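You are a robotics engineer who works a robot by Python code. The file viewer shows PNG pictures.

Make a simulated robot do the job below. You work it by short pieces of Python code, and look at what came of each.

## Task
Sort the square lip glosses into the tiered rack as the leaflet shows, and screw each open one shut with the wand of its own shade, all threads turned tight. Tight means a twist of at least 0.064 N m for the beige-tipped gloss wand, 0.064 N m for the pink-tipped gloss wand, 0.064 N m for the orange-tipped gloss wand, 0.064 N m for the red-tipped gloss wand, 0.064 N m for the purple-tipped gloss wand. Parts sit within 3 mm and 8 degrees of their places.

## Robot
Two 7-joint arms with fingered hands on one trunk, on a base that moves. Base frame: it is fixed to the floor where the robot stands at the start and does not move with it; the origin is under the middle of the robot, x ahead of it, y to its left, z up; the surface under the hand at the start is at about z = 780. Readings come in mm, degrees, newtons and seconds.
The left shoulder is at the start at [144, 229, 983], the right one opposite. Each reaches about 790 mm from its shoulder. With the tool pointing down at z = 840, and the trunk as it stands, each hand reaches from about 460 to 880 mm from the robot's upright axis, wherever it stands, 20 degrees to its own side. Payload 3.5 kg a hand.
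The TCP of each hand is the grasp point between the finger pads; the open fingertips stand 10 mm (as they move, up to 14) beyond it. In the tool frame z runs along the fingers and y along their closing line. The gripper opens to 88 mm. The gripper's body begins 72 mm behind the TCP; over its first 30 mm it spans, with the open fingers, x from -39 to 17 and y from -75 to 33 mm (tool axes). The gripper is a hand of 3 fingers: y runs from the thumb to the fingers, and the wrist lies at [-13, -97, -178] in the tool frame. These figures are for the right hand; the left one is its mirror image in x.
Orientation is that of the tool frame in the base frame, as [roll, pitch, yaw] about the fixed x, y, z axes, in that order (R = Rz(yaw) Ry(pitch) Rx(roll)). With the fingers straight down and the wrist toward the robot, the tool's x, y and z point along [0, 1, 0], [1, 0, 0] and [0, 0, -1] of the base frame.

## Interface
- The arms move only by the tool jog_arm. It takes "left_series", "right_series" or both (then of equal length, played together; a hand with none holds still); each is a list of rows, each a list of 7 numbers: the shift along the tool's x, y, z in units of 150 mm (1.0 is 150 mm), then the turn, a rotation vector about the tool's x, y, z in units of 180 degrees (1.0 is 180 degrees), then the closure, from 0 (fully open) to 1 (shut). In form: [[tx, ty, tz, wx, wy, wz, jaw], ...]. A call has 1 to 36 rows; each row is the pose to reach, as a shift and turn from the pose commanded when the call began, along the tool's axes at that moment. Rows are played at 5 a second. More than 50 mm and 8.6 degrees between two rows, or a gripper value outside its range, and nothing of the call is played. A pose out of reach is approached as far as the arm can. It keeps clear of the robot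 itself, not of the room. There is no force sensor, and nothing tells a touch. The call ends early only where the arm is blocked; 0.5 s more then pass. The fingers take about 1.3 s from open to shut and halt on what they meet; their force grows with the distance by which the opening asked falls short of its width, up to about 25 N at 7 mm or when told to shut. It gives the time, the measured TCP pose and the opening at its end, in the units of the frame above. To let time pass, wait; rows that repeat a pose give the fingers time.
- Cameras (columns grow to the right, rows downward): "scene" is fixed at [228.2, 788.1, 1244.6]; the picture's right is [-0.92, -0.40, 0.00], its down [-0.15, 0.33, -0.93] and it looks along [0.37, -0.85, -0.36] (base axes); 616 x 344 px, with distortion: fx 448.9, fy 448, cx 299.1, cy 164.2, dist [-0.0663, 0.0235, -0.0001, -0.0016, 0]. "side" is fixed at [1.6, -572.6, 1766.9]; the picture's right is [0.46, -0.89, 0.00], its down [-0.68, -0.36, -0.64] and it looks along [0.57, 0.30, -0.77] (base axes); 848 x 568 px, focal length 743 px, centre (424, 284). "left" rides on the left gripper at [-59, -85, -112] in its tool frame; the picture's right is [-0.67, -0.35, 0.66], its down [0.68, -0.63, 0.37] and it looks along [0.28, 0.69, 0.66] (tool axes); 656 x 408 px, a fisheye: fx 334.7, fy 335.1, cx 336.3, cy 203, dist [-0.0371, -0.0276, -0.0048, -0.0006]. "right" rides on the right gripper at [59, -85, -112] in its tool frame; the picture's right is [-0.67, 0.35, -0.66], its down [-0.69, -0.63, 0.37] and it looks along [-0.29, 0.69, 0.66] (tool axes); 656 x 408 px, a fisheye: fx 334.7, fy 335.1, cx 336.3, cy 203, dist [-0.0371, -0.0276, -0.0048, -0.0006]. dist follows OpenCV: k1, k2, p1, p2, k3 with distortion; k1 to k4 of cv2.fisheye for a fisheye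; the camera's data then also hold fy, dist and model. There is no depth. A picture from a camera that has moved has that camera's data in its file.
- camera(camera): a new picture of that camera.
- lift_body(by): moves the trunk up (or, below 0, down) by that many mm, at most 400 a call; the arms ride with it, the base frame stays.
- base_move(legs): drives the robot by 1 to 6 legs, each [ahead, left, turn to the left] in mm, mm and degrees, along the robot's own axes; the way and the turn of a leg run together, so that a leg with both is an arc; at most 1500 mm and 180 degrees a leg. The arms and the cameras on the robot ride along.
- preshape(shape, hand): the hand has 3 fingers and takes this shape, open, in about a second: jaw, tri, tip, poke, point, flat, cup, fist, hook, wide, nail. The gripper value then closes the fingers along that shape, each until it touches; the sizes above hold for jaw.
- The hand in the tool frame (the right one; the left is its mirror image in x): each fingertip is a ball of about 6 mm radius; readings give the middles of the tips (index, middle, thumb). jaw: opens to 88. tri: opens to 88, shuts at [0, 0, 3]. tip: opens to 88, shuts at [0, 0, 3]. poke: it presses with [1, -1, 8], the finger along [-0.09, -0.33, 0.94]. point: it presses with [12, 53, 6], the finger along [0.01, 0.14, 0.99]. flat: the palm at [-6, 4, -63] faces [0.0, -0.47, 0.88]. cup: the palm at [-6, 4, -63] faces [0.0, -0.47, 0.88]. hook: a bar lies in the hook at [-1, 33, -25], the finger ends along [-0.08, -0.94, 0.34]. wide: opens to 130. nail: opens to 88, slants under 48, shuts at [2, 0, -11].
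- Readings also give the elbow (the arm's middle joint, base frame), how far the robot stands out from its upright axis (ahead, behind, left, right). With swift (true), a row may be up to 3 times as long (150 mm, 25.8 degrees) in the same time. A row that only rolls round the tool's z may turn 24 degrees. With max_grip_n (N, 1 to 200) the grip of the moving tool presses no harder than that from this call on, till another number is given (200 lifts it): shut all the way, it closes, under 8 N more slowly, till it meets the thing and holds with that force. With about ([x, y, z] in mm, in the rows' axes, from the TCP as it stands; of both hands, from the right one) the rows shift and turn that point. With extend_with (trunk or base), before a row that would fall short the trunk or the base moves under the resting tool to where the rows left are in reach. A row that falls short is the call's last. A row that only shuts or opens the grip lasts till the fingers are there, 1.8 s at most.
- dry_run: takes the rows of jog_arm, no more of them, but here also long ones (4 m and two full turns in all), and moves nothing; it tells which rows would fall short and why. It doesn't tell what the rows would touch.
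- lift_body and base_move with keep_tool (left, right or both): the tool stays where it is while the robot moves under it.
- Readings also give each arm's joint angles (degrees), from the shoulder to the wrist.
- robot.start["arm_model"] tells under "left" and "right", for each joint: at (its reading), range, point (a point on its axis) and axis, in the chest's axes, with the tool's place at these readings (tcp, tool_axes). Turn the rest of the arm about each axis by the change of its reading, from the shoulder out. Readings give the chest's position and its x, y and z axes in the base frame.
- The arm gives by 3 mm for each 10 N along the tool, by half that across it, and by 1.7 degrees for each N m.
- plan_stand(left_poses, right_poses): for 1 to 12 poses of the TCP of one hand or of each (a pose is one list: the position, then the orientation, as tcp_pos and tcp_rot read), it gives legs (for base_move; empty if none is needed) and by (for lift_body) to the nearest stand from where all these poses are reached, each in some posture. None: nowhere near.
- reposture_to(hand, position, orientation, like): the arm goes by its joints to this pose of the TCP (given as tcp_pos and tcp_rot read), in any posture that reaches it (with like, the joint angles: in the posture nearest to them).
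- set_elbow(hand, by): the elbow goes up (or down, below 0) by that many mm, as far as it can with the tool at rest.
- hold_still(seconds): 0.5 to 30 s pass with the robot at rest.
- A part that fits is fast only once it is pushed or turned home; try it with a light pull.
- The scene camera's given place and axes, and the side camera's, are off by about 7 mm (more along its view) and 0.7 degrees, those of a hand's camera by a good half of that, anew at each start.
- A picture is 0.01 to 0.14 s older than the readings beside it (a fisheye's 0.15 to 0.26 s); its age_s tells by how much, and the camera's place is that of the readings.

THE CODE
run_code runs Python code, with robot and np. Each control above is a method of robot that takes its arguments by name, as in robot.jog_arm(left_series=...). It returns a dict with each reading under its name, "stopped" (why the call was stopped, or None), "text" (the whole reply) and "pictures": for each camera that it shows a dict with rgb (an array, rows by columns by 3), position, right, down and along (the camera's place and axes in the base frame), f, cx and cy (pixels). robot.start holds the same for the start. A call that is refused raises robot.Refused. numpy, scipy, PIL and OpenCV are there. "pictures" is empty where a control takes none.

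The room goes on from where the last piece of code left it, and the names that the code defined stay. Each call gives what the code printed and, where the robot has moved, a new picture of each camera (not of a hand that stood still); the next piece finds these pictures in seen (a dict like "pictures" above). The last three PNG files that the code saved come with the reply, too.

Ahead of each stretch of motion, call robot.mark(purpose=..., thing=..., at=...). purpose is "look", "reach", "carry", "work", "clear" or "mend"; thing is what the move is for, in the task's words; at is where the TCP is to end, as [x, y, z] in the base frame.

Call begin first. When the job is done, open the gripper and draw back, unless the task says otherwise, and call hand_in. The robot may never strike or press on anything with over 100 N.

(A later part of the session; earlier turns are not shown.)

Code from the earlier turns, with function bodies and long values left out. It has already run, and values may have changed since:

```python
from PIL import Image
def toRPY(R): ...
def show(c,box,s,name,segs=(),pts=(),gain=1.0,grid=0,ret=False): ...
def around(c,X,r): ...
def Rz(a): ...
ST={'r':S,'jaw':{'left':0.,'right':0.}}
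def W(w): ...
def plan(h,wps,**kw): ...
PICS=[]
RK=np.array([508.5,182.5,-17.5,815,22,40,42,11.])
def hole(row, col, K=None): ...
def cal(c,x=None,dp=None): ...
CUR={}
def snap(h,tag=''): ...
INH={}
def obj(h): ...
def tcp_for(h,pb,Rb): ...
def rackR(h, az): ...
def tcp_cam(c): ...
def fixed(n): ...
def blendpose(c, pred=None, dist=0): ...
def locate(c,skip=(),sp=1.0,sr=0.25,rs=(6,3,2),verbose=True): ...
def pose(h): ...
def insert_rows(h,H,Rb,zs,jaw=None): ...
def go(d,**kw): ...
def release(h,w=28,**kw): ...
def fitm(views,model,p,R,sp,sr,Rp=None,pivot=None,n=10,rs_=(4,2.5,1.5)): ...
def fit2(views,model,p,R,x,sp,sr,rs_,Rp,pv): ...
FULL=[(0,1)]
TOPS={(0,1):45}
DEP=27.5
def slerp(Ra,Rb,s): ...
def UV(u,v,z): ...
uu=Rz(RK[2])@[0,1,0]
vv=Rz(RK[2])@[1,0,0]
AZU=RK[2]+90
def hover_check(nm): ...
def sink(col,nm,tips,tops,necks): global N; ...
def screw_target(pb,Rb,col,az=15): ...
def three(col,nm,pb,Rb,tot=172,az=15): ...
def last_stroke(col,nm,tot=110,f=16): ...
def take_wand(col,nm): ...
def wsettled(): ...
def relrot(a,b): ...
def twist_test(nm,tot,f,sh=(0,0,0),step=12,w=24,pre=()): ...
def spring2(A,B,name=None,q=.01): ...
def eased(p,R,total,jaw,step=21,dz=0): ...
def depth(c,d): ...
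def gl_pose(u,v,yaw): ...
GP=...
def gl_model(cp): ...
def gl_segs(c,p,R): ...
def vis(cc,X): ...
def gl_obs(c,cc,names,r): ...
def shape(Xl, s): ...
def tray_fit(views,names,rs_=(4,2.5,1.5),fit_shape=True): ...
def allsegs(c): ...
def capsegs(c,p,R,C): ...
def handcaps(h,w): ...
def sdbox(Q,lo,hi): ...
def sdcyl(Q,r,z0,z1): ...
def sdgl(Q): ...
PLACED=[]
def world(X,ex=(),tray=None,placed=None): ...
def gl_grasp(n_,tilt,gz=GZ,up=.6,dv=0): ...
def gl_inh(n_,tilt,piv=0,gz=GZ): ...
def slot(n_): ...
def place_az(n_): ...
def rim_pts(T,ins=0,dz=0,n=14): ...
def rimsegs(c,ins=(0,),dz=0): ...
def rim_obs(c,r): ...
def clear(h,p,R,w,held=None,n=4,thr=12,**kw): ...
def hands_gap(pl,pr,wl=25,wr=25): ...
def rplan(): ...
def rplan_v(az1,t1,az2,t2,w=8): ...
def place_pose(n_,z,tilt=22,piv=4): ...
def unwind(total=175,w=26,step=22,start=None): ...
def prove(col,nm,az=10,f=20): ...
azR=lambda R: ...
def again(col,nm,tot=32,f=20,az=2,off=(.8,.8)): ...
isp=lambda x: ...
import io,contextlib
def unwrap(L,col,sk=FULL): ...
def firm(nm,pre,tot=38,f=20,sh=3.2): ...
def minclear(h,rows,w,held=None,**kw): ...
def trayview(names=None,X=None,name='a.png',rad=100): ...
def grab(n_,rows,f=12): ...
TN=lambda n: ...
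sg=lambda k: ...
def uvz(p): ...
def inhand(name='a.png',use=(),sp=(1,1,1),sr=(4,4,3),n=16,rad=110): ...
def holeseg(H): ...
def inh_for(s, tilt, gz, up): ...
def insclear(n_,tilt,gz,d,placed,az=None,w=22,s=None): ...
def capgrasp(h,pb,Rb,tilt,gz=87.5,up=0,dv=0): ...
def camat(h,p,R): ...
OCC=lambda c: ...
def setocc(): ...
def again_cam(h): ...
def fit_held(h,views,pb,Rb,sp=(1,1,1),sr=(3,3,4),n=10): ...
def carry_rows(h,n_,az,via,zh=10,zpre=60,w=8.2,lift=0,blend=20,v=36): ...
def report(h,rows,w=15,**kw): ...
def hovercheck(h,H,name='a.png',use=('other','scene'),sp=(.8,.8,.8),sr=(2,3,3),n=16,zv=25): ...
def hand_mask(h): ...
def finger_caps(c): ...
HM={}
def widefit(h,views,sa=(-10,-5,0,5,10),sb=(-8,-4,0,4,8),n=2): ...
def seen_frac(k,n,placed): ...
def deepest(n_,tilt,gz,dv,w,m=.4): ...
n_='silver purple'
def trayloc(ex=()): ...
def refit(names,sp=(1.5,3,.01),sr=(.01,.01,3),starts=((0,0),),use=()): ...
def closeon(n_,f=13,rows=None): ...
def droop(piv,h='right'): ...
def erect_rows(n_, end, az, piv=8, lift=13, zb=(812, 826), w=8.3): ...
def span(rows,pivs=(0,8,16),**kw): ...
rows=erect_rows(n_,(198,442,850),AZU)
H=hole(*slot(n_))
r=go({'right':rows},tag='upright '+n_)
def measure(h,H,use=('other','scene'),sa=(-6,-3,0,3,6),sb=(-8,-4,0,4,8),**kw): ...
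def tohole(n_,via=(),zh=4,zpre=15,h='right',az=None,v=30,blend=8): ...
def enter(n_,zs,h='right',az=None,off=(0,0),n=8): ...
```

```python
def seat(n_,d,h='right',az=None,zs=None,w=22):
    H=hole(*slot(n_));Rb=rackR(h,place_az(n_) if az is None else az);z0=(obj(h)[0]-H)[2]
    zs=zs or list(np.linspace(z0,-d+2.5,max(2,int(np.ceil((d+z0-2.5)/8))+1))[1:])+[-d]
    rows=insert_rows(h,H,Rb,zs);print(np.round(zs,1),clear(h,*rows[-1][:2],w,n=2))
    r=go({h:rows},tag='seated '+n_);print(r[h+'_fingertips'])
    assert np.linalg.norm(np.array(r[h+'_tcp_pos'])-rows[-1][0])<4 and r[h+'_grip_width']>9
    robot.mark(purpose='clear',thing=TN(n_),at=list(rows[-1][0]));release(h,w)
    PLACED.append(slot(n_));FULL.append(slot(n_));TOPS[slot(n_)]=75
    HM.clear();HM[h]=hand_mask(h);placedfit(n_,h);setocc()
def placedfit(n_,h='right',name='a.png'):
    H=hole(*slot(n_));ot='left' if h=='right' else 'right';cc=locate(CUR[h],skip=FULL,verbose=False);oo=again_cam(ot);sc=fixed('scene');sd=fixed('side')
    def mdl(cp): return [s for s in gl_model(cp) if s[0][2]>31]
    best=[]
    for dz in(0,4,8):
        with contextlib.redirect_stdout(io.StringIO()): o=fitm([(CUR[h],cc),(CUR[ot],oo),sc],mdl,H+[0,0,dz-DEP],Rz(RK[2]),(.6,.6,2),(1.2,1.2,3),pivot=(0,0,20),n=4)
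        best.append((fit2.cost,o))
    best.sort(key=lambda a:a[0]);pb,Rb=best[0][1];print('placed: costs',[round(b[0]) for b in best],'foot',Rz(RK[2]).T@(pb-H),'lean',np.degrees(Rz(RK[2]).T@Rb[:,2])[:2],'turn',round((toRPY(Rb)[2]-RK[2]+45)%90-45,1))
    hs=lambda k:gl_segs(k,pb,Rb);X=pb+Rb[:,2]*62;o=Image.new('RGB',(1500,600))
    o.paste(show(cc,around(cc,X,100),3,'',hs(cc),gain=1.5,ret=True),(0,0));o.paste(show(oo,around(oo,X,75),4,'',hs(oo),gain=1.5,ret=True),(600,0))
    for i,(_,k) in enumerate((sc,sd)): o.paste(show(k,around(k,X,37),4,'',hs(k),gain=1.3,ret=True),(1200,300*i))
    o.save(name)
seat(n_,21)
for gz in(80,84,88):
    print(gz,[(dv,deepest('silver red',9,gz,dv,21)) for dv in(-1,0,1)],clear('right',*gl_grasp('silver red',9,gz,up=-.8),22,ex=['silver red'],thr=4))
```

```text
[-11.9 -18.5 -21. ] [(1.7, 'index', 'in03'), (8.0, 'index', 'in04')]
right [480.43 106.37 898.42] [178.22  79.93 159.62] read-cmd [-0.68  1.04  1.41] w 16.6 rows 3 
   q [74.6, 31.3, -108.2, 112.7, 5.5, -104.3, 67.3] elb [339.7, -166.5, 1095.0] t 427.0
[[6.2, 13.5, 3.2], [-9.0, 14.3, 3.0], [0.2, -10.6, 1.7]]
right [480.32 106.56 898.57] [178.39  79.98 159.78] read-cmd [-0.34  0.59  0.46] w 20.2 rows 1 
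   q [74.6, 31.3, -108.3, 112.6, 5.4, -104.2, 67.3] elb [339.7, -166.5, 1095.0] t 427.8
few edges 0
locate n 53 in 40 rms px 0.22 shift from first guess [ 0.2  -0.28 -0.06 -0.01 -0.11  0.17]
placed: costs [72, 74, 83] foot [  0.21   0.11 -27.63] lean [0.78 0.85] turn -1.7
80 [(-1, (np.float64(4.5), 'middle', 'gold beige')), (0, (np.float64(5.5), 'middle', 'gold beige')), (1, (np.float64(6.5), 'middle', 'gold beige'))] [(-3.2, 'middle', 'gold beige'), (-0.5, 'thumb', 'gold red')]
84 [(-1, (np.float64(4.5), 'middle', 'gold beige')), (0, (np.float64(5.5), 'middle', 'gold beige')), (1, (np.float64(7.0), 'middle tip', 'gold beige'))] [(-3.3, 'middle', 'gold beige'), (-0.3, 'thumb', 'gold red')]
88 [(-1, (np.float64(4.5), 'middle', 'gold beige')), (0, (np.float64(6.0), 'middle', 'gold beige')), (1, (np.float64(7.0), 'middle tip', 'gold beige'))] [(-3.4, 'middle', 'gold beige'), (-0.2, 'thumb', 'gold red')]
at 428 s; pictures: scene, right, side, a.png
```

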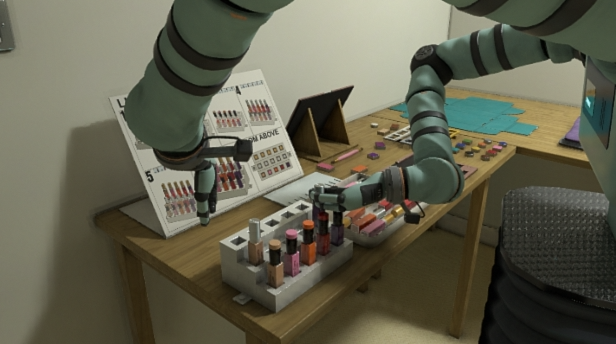

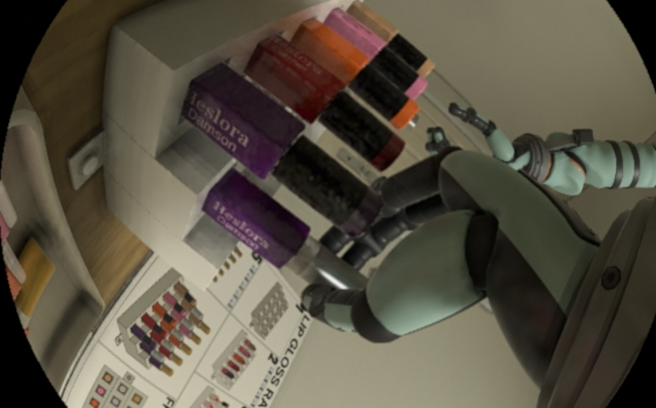

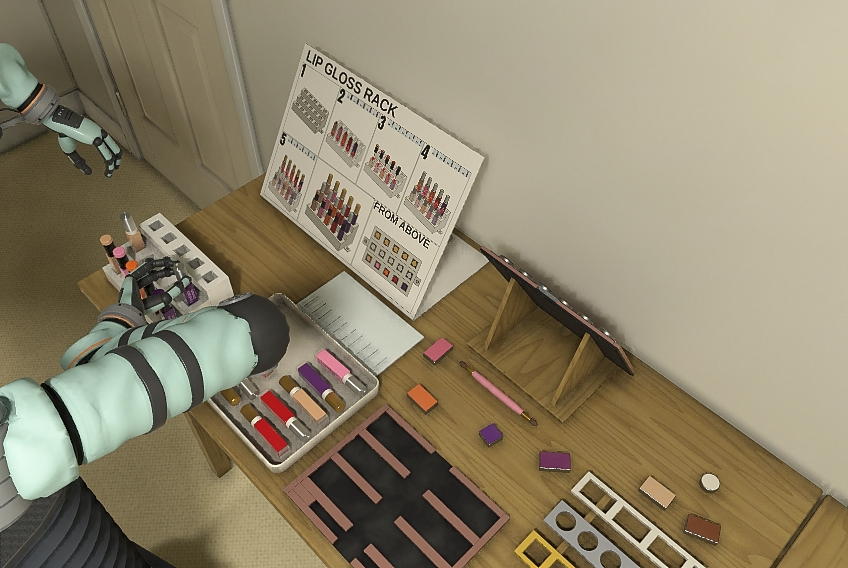

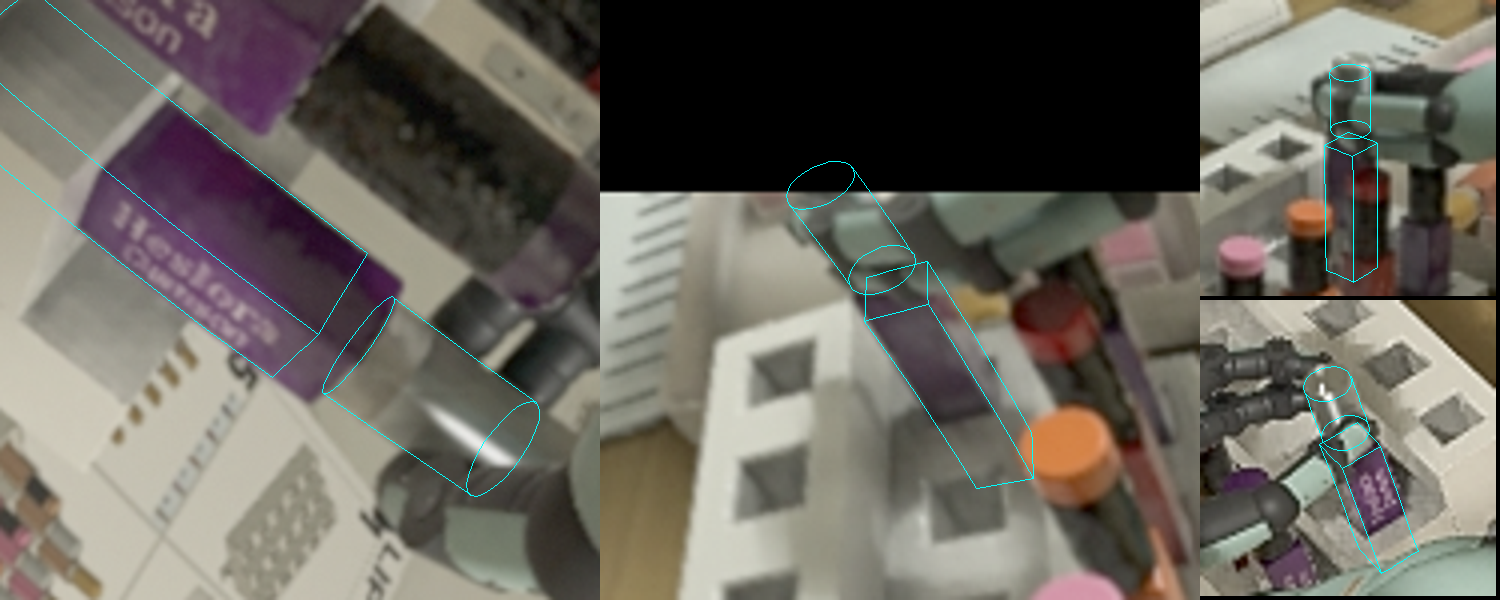

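```python
again_cam('right');print(ST['r']['right_fingertips'],ST['r']['t']);placedfit(n_)
```

```text
few edges 0
[[4.8, 16.3, 3.1], [-10.0, 15.6, 2.9], [0.0, -13.7, 1.4]] 427.8
few edges 0
locate n 53 in 41 rms px 0.27 shift from first guess [-0.09 -0.08 -0.01  0.01 -0.07  0.08]
placed: costs [77, 83, 92] foot [  0.44   0.3  -25.36] lean [0.48 0.75] turn -2.1
at 428 s; pictures: a.png
```

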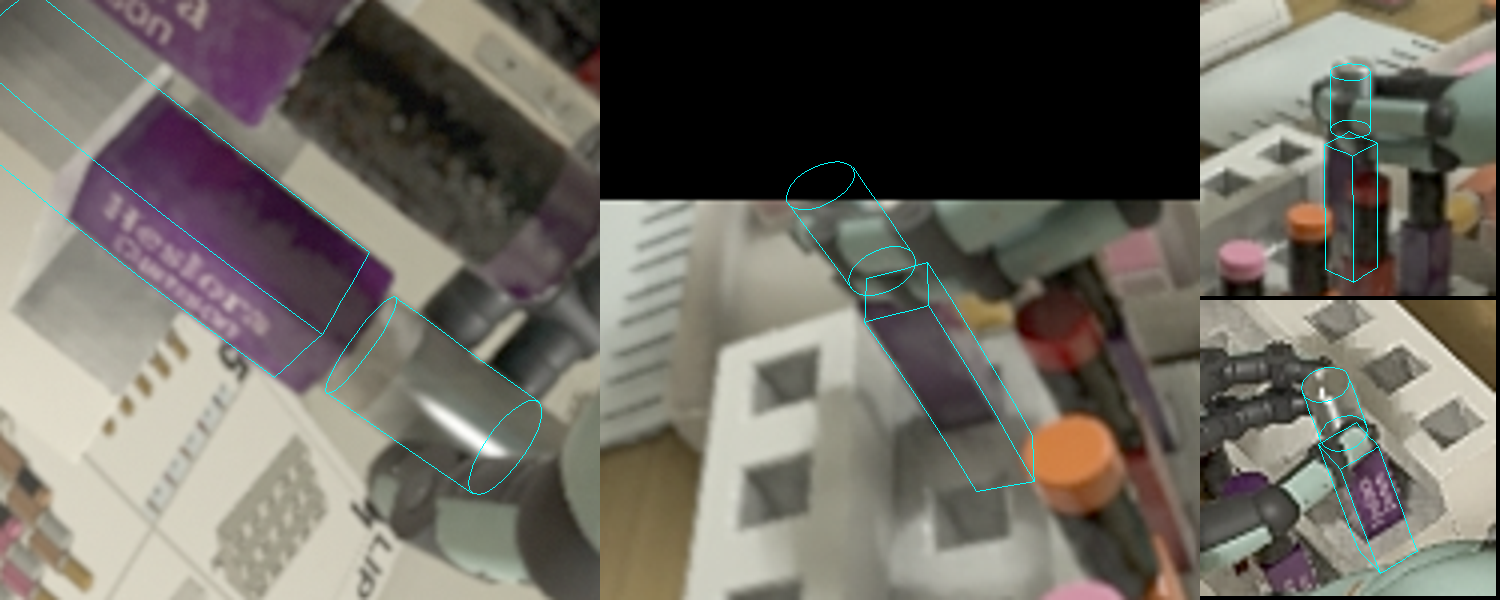

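```python
r=release('right',26);print(r['right_fingertips']);placedfit(n_)
```

```text
right [480.19 106.78 898.76] [178.51  80.02 159.91] read-cmd [-0.15  0.26  0.25] w 25.9 rows 1 
   q [74.6, 31.3, -108.3, 112.6, 5.4, -104.2, 67.3] elb [339.7, -166.5, 1095.0] t 428.3
[[5.3, 18.4, 2.7], [-9.6, 17.4, 3.0], [0.2, -19.2, 2.0]]
few edges 0
locate n 52 in 41 rms px 0.27 shift from first guess [-0.11 -0.01  0.    0.01 -0.08  0.08]
placed: costs [78, 79, 91] foot [  0.21   0.59 -28.14] lean [0.2  0.78] turn -2.7
at 428 s; pictures: scene, right, side, a.png
```

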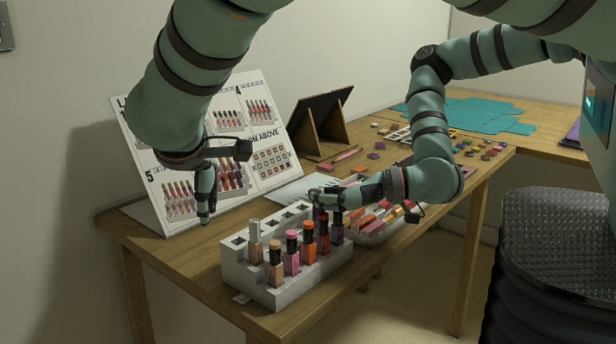

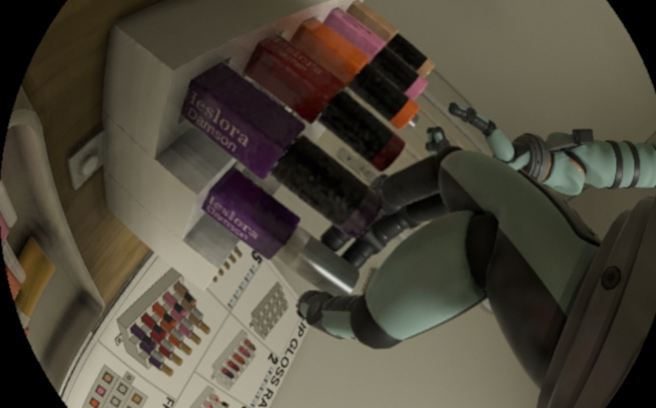

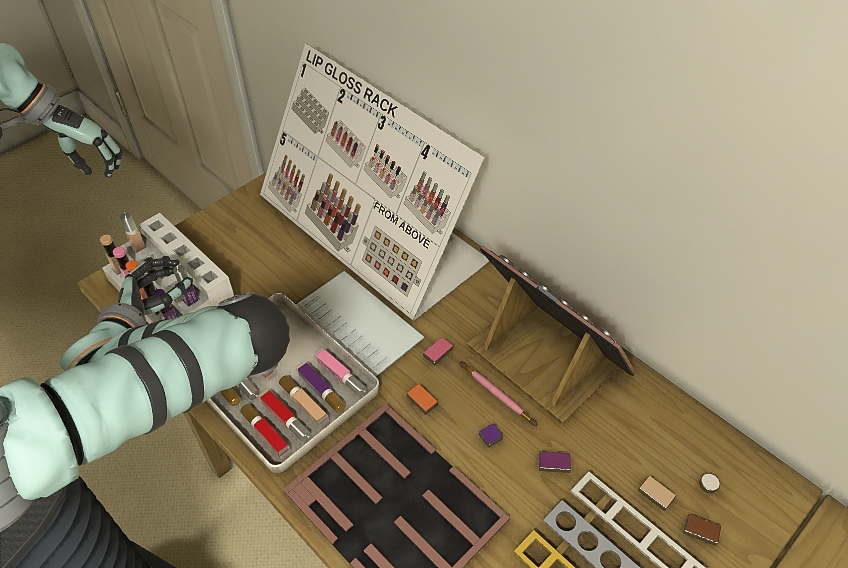

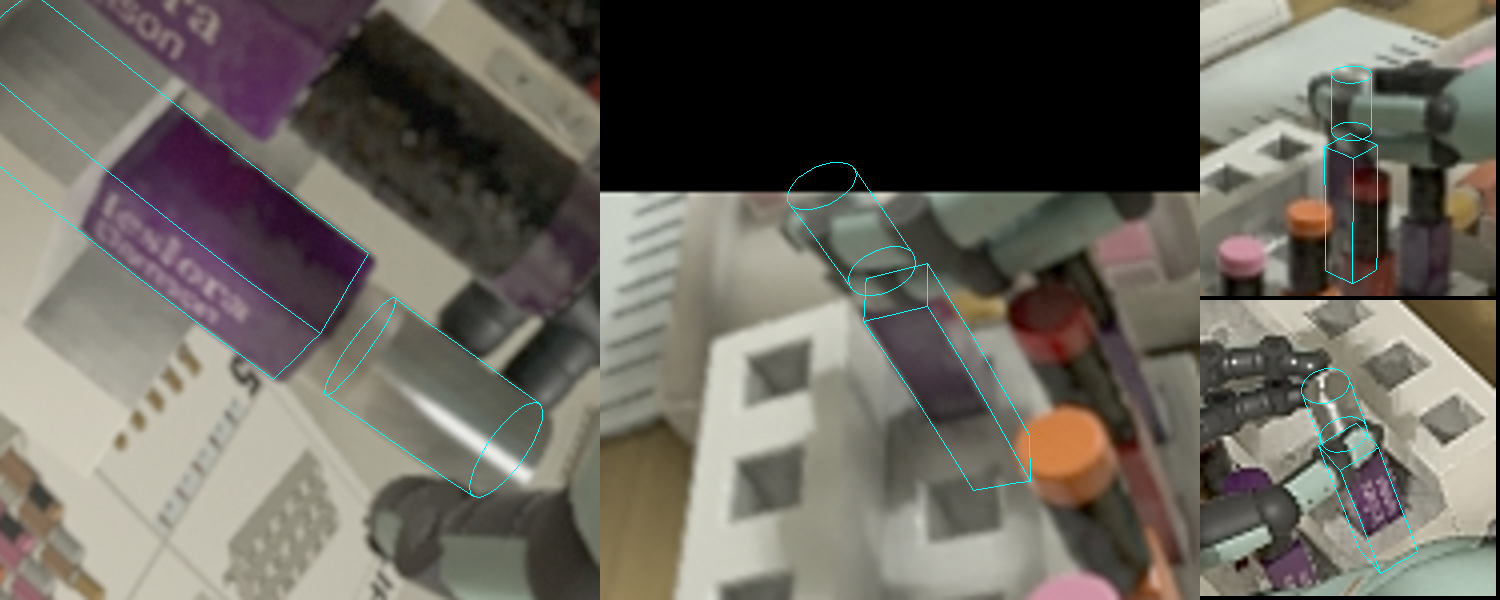

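```python
def gohover(n_,tilt,gz,dv,via,rise=27,back=4,w=21,zh=15,zpre=45,ww=8.3):
    tg,Rk=gl_grasp(n_,tilt,gz,up=0,dv=dv);p0,R0=pose('right')
    wp=[(p0+[0,0,rise]-R0[:,2]*back,R0,None,17)]+[(UV(*x),slerp(R0,Rk,s),W(w),40) for x,s in via]+[(tg+[0,0,zpre],Rk,W(w),36),(tg+[0,0,zh],Rk,W(w),20)]
    rows=plan('right',wp,blend=14,w=ww);j0=ST['jaw']['right'];k=3
    rows=[(p,R,j0 if i<k else W(w)) for i,(p,R,_) in enumerate(rows)]
    mc=minclear('right',rows,24);print(mc,min(hands_gap([pose('left')],rows)));assert min(mc[0][3:-1])>6,'tight'
    robot.mark(purpose='reach',thing=TN(n_),at=list(tg));r=go({'right':rows},tag='hover '+n_);print(r['right_fingertips']);HM.clear()
    trayloc();print(uvz(pose('right')[0])-uvz(tg));trayview()
n_='silver red';gohover(n_,9,85,-.8,[((170,420,925),.3)])
```

```text
([0.8, 1.4, 5.3, 7.1, 18.7, 33.1, 47.4, 63.2, 80.1, 81.6, 73.3, 65.5, 58.2, 50.9, 43.9, 37.3, 24.4, 8.4, 3.9], (0.8, 'index tip', 'in14')) 182
right [ 388.33 -157.25  809.81] [-179.83   -9.18   73.29] read-cmd [ 0.4   0.99 -1.7 ] w 21.3 rows 19 
   q [31.2, 78.6, -64.2, 127.7, 31.9, -67.0, 121.1] elb [140.9, -382.9, 1115.9] t 433.2
[[4.8, 15.2, 3.0], [-10.6, 16.4, 3.2], [-0.3, -16.9, 1.6]]
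locate_by n 435 in 369 shift [ 0.74  0.56 -0.17  0.08 -0.06 -0.  ]
[ 2.   0.7 13.2]
at 433 s; pictures: scene, right, side, a.png
```

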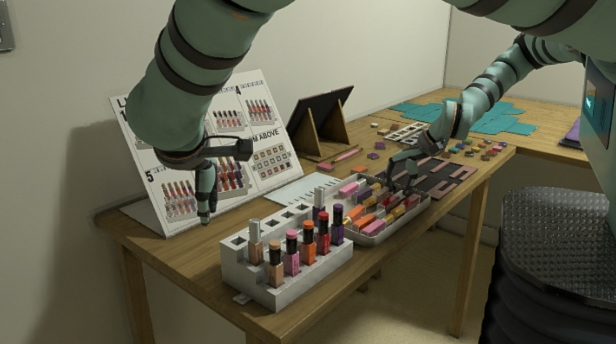

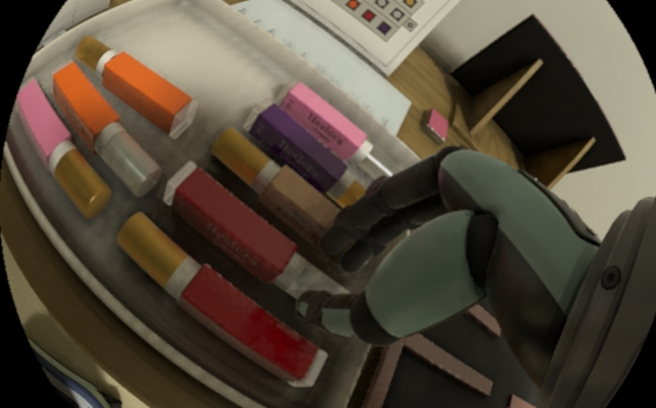

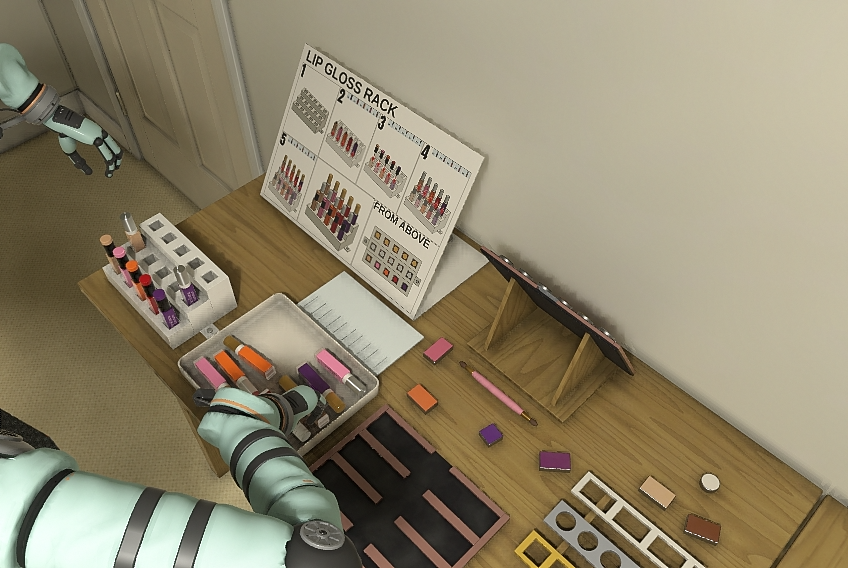

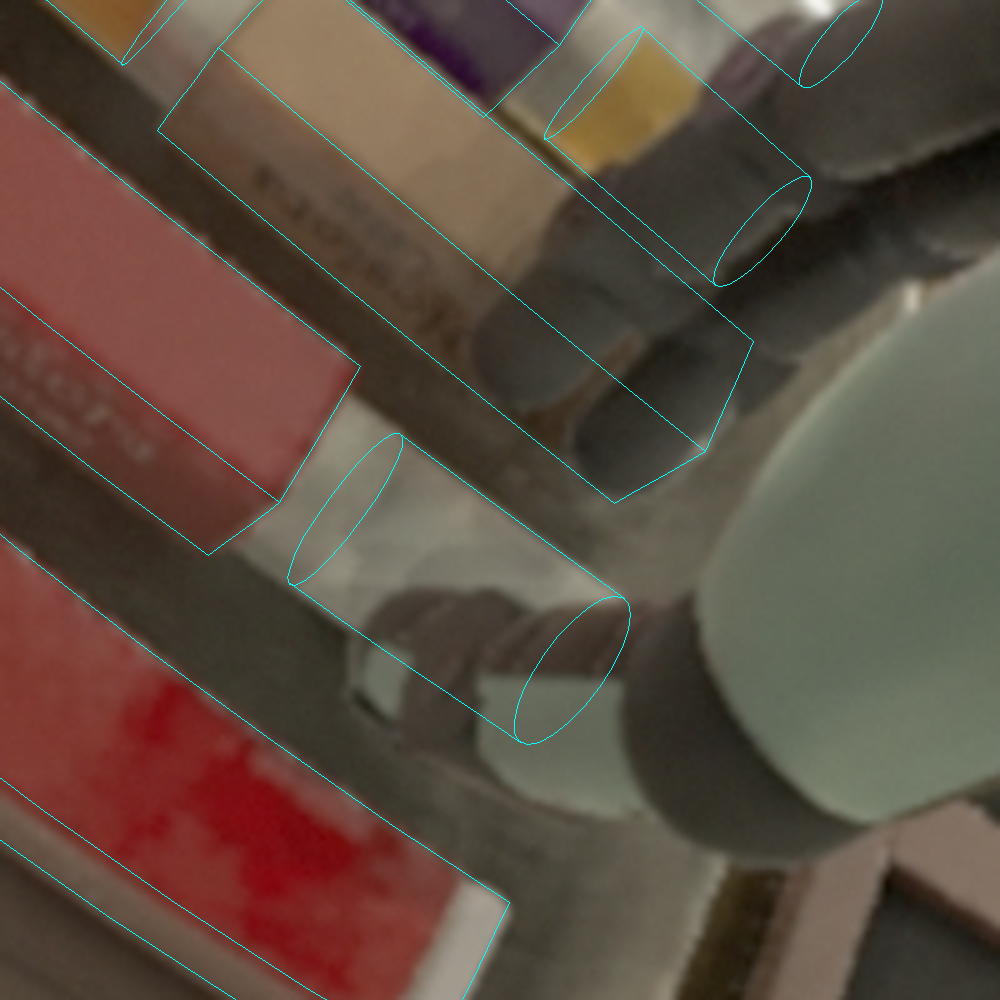

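```python
def sink(n_,tilt,gz,dv1,z1,wsp,dvF=0,up=-.9,wF=24,gz1=None):
    tgF,Rk=gl_grasp(n_,tilt,gz,up=up,dv=dvF);t1,_=gl_grasp(n_,tilt,gz1 or gz,up=z1,dv=dv1);t2,_=gl_grasp(n_,tilt,gz,up=z1-.5,dv=dvF)
    print('entry',clear('right',t1,Rk,21,n=3,thr=5),'\nspread',clear('right',t2,Rk,wsp,ex=[n_],n=3,thr=5),'\nfinal',clear('right',tgF,Rk,wF,ex=[n_],n=3,thr=5))
    j=ST['jaw']['right'];return [(t1+[0,0,3],Rk,j),(t1,Rk,j),(t2,Rk,W(wsp)),(t2,Rk,W(wsp)),((t2+tgF)/2,Rk,W(wF)),(tgF,Rk,W(wF))]
rows=sink(n_,10,86.5,-.8,6,37,dvF=-.3,wF=23)
r=go({'right':rows},max_grip_n=13,tag='round '+n_);print(r['right_fingertips'])
trayloc(ex=['gold beige','gold red']);print(uvz(pose('right')[0])-uvz(rows[-1][0]))
refit(['gold beige'],starts=((0,0),(4,-1),(8,-2)));refit(['gold red'],starts=((0,0),(-4,1),(-7,2)));refit([n_],sp=(1,1,.01),sr=(.01,.01,1));trayview()
```

```text
entry [(1.1, 'middle', 'gold beige'), (2.0, 'middle tip', 'silver red'), (3.2, 'thumb', 'gold red')] 
spread [(-6.4, 'middle tip', 'gold beige'), (-3.3, 'thumb tip', 'gold red')] 
final [(-3.6, 'middle', 'gold beige'), (-1.0, 'thumb', 'gold red')]
right [ 387.66 -159.94  795.7 ] [-179.95   -9.99   72.98] read-cmd [-0.96 -0.41  0.54] w 24.7 rows 6 
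   q [29.2, 77.5, -64.2, 125.7, 28.7, -64.9, 121.7] elb [137.1, -381.6, 1108.5] t 435.3
[[4.8, 15.2, 3.0], [-8.5, 18.4, 3.5], [0.8, -16.0, 2.1]]
locate_by n 315 in 258 shift [ 0.46  0.51  0.44  0.2   0.08 -0.14]
[ 0.5 -0.3  0.3]
gold beige cost [45, 50, 50] moved: bottom [0.5 7.5] cap [ 0.1 -2.1]
gold red cost [20, 28, 40] moved: bottom [-0.1 -5. ] cap [-0.4  0.3]
silver red cost [34] moved: bottom [-0.1  0.4] cap [-0.1 -0.1]
at 435 s; pictures: scene, right, side, a.png
```

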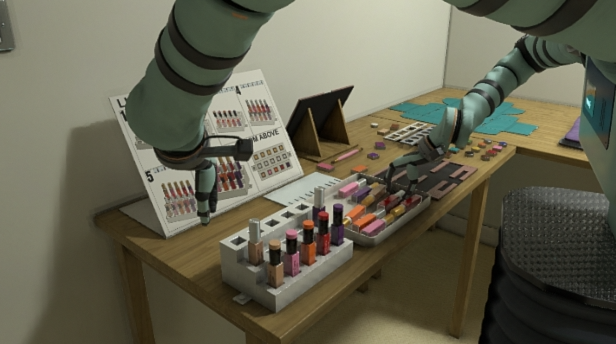

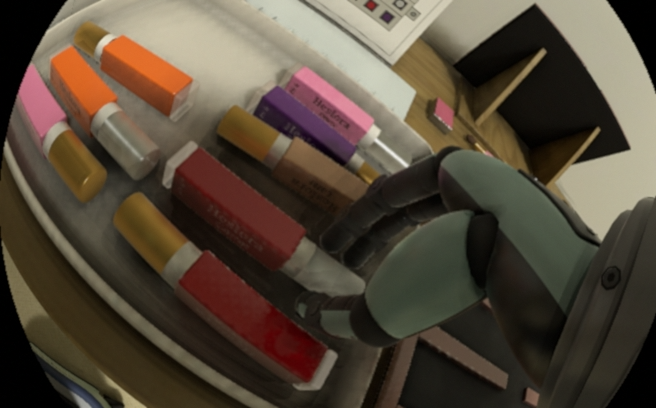

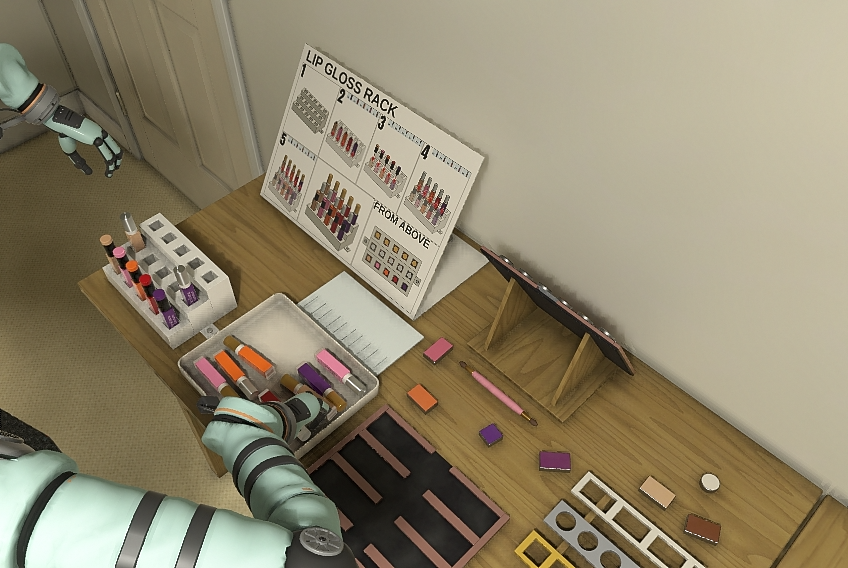

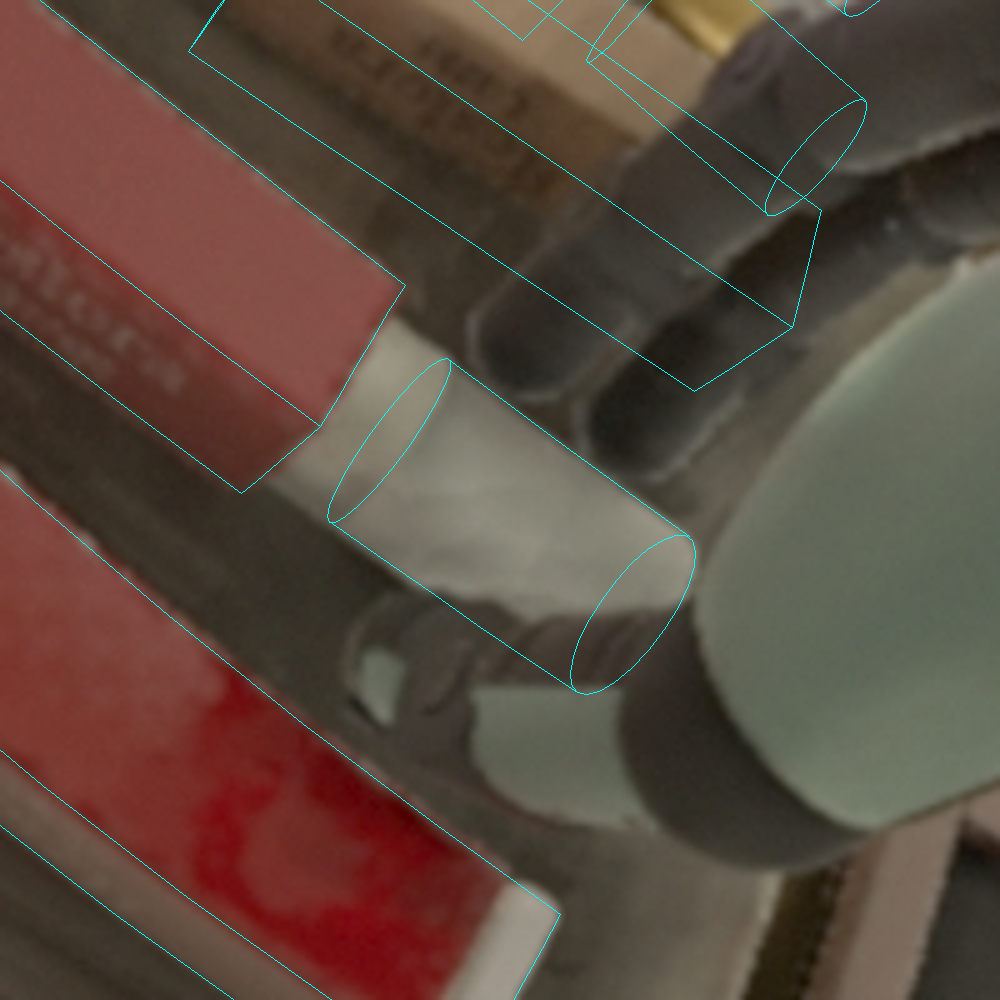

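```python
refit(['gold beige'],starts=((4,2),(8,2),(8,6),(12,0),(12,6),(16,4)))
closeon(n_,rows=[(pose('right')[0]-[0,0,.5],pose('right')[1],ST['jaw']['right'])][:0]);trayview(X=gl_pose(*GP['gold beige'])[0]+uu*50,name='b.png')
```

```text
gold beige cost [28, 31, 31] moved: bottom [ 1.3 10.7] cap [0.7 6.2]
right [ 387.67 -159.66  796.08] [-179.84  -10.03   72.82] read-cmd [-0.42 -1.41  0.72] w 9.9 rows 1 
   q [29.3, 77.5, -64.2, 125.8, 28.8, -64.9, 121.7] elb [137.1, -381.6, 1108.5] t 436.1
[[4.6, 11.2, 4.2], [-9.6, 10.4, 3.8], [0.0, -15.7, 3.2]]
locate_by n 384 in 323 shift [0.31 0.21 0.59 0.13 0.08 0.01]
fit n 48/62 in 39 x [ 0.09 -0.58 -0.12  0.16 -0.06 -4.09] sd [0.28 0.28 0.14 0.35 0.41 0.78] costs [np.float64(29.4), np.float64(29.4), np.float64(29.4), np.float64(29.4)]
in hand [82.48  0.27 17.72] axis [-98.46   0.15 -17.47] xaxis [ 17.44   6.66 -98.24]
pitch 10.1 tips (along, past the axis, side): [[79.1, 0.3, -10.8], [93.1, 2.4, -10.0], [83.7, 0.1, 16.1]]
at 436 s; pictures: scene, right, side, a.png, b.png
```

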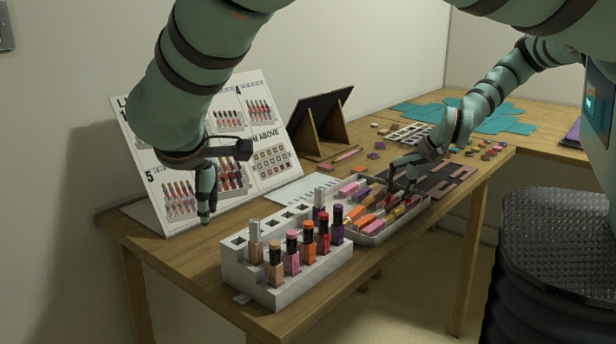

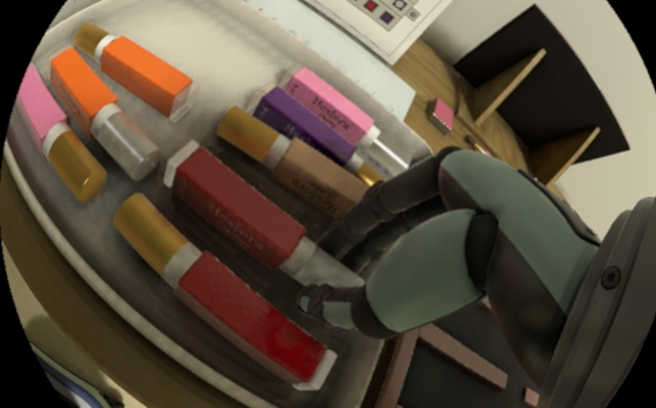

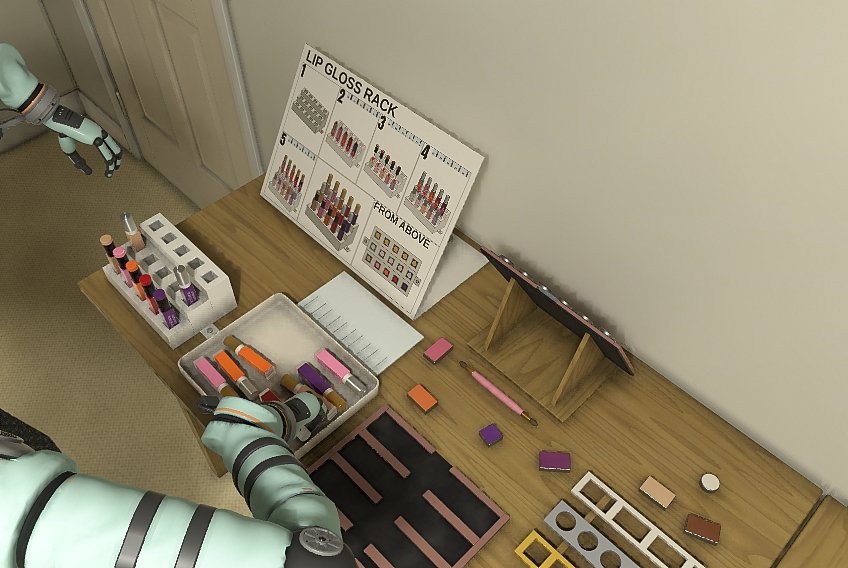

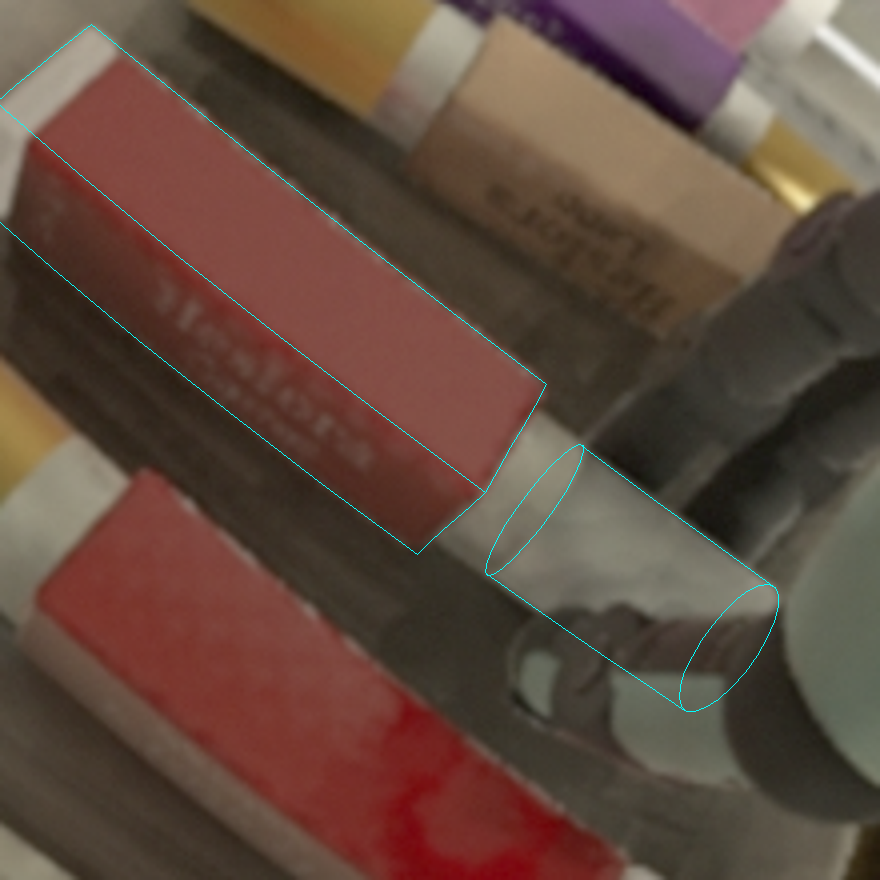

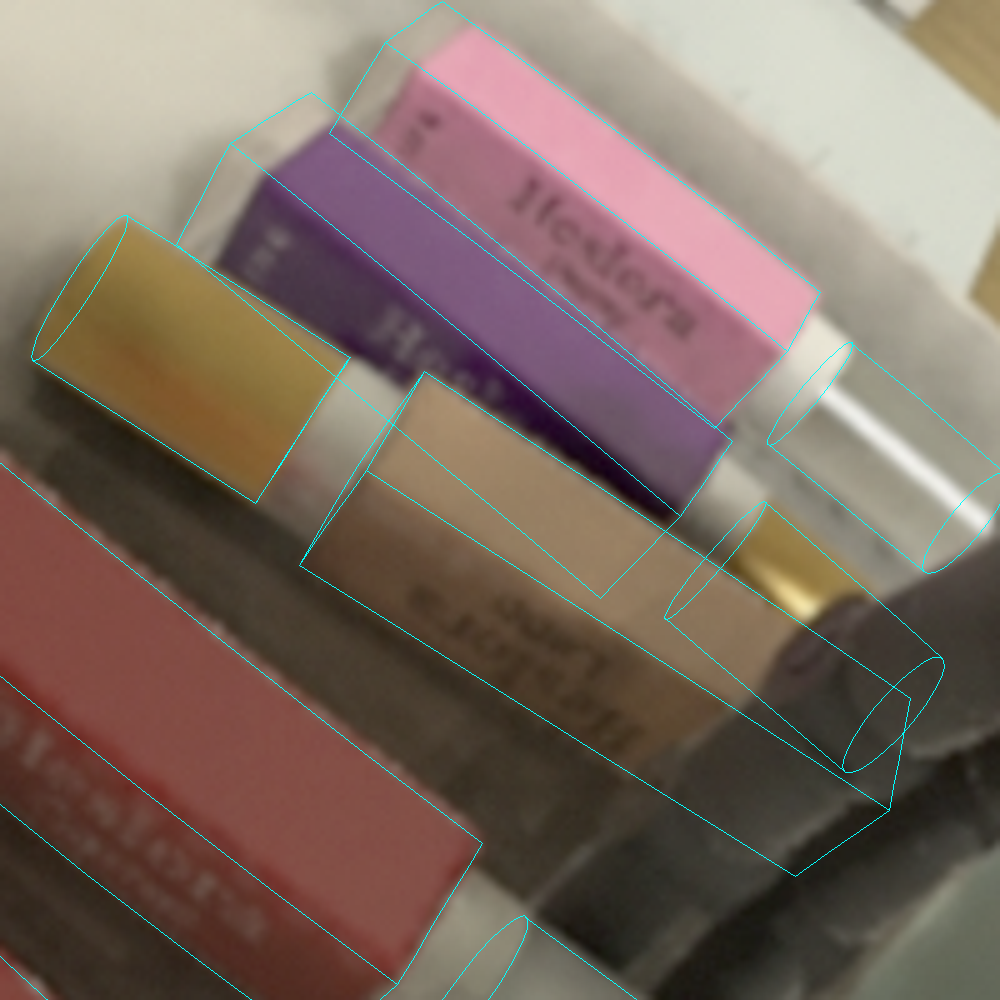

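```python
def fresh_grip(n_):
    o=CUR['right'];r=robot.camera(camera='right');c=snap('right','fresh');blendpose(c,tcp_cam(o),0);print(c['tips'],c['w'],r.get('t'),c.get('age_s'),o.get('age_s'));trayloc(ex=[n_])
    q=fit_held('right',[(c,cal(c))],*obj('right'),sp=(.3,1.5,.8),sr=(2,.7,3),n=12);cc=cal(c)
    im=Image.new('RGB',(1760,880));im.paste(show(cal(o),(230,190,406,366),5,'',gain=1.7,ret=True),(0,0));im.paste(show(cc,(230,190,406,366),5,'',gl_segs(cc,*q),gain=1.7,ret=True),(880,0));im.save('a.png')
fresh_grip(n_)
```

```text
[[4.6, 11.2, 4.2], [-9.6, 10.4, 3.8], [0.0, -15.7, 3.2]] 9.9 None 0.151 0.151
locate_by n 379 in 322 shift [0.24 0.17 0.23 0.14 0.06 0.01]
fit n 47/62 in 40 x [ 0.06  0.02  0.01  0.    0.   -0.06] sd [0.28 0.31 0.14 0.37 0.41 0.79] costs [np.float64(27.5), np.float64(27.5), np.float64(27.5), np.float64(27.5)]
in hand [82.48  0.25 17.67] axis [-98.46   0.16 -17.48] xaxis [ 17.45   6.76 -98.23]
pitch 10.1 tips (along, past the axis, side): [[79.1, 0.3, -10.8], [93.1, 2.4, -10.0], [83.7, 0.2, 16.1]]
at 436 s; pictures: a.png
```

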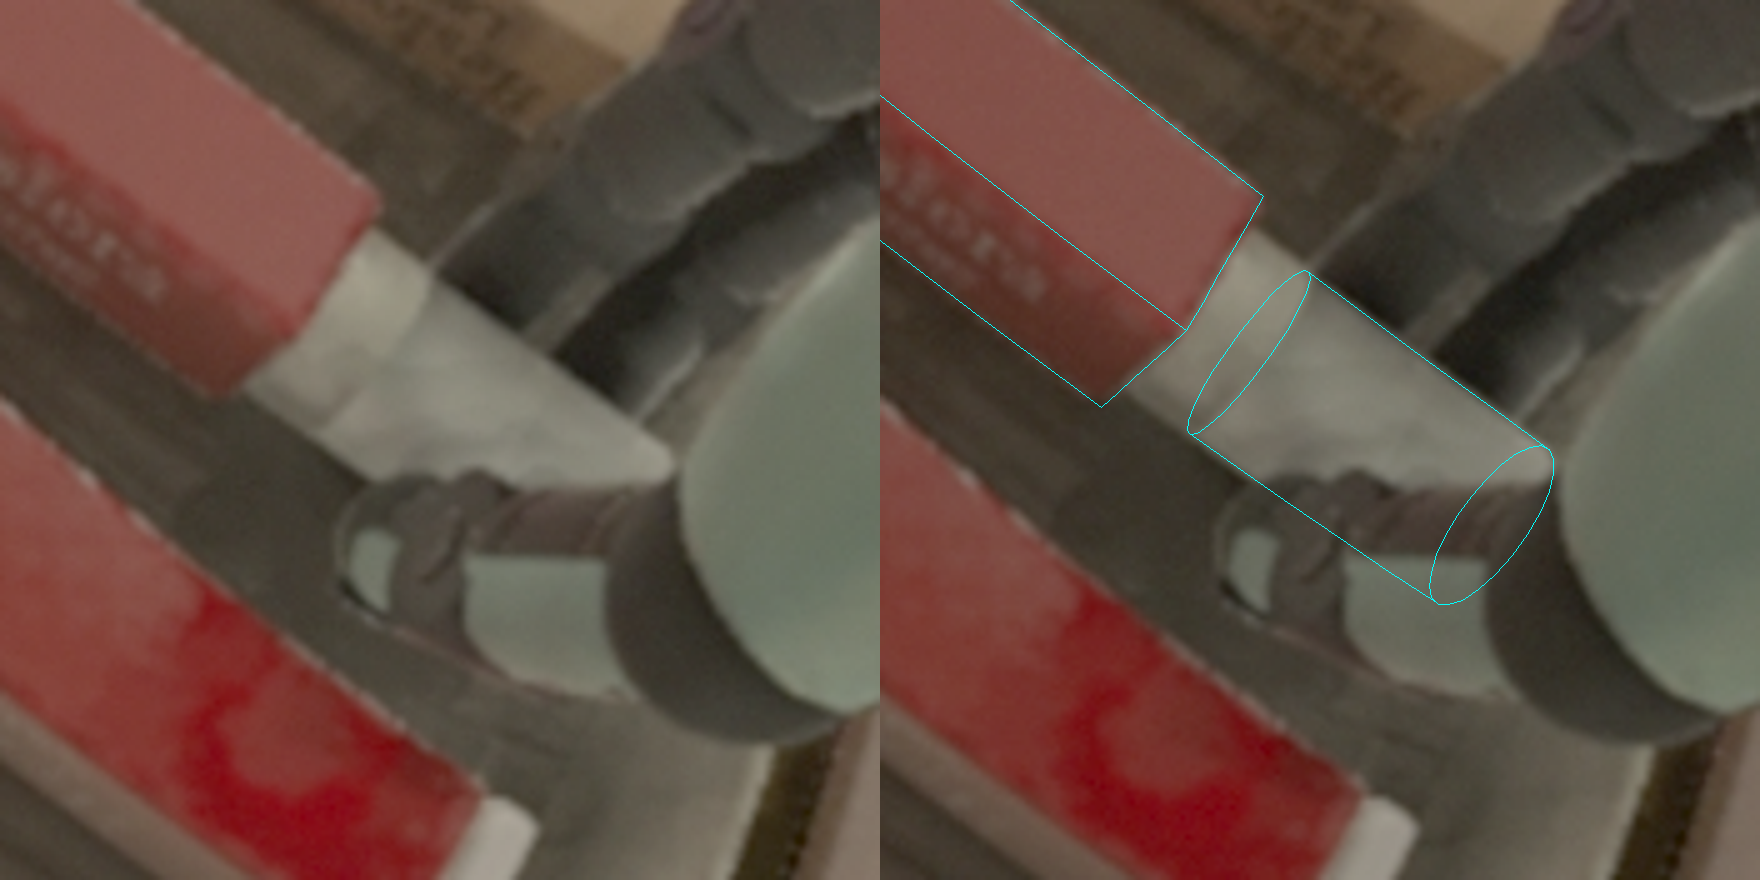

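```python
c0=PICS[-2];c1=CUR['right'];print(c0['tag'],c1['tag'])
for c in(c0,c1):
    cc=cal(c);p,R=tcp_cam(c);pb,Rb=gl_pose(*GP[n_]);pb,Rb=fitm([(c,cc)],gl_model,pb,Rb,(2.5,2.5,1),(2,2,4),Rp=Rb,pivot=(0,0,86),n=16);print('  cap in hand',R.T@(pb+Rb[:,2]*86-p),'cap',uvz(pb+Rb[:,2]*86),'foot',uvz(pb),c['tips'])
def tipc(c):
    p,R=tcp_cam(c);cc=cal(c);return [np.array([p+R@np.array(t)+6*(np.cos(a)*cc['right']+np.sin(a)*cc['down']) for a in np.linspace(0,6.3,25)]) for t in c['tips']]
cp_=[k for k in PICS if k['tag']=='grip silver purple'][0]
im=Image.new('RGB',(1800,720))
for i,c in enumerate((c0,c1,cp_)): im.paste(show(cal(c),(280,215,380,335),6,'',tipc(c),gain=1.9,ret=True),(600*i,0))
im.save('a.png')
```

```text
round silver red fresh
fit n 47/62 in 43 x [ 0.62  0.55  0.    0.1   0.43 -4.01] sd [1.01 0.69 0.13 0.65 0.88 0.74] costs [np.float64(26.4), np.float64(26.4), np.float64(26.4), np.float64(26.4)]
  cap in hand [-2.09 -0.73  1.59] cap [-36.4 417.1 793.9] foot [ 49.6 416.3 793.3] [[4.8, 15.2, 3.0], [-8.5, 18.4, 3.5], [0.8, -16.0, 2.1]]
fit n 44/62 in 38 x [ 1.7   0.54 -0.55  0.27 -0.46 -3.66] sd [0.97 0.68 0.16 0.72 0.97 0.75] costs [np.float64(26.6), np.float64(26.6), np.float64(26.6), np.float64(26.6)]
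  cap in hand [-1.48 -0.7   1.25] cap [-35.8 417.1 795. ] foot [ 50.2 416.1 795.7] [[4.6, 11.2, 4.2], [-9.6, 10.4, 3.8], [0.0, -15.7, 3.2]]
at 436 s; pictures: a.png
```

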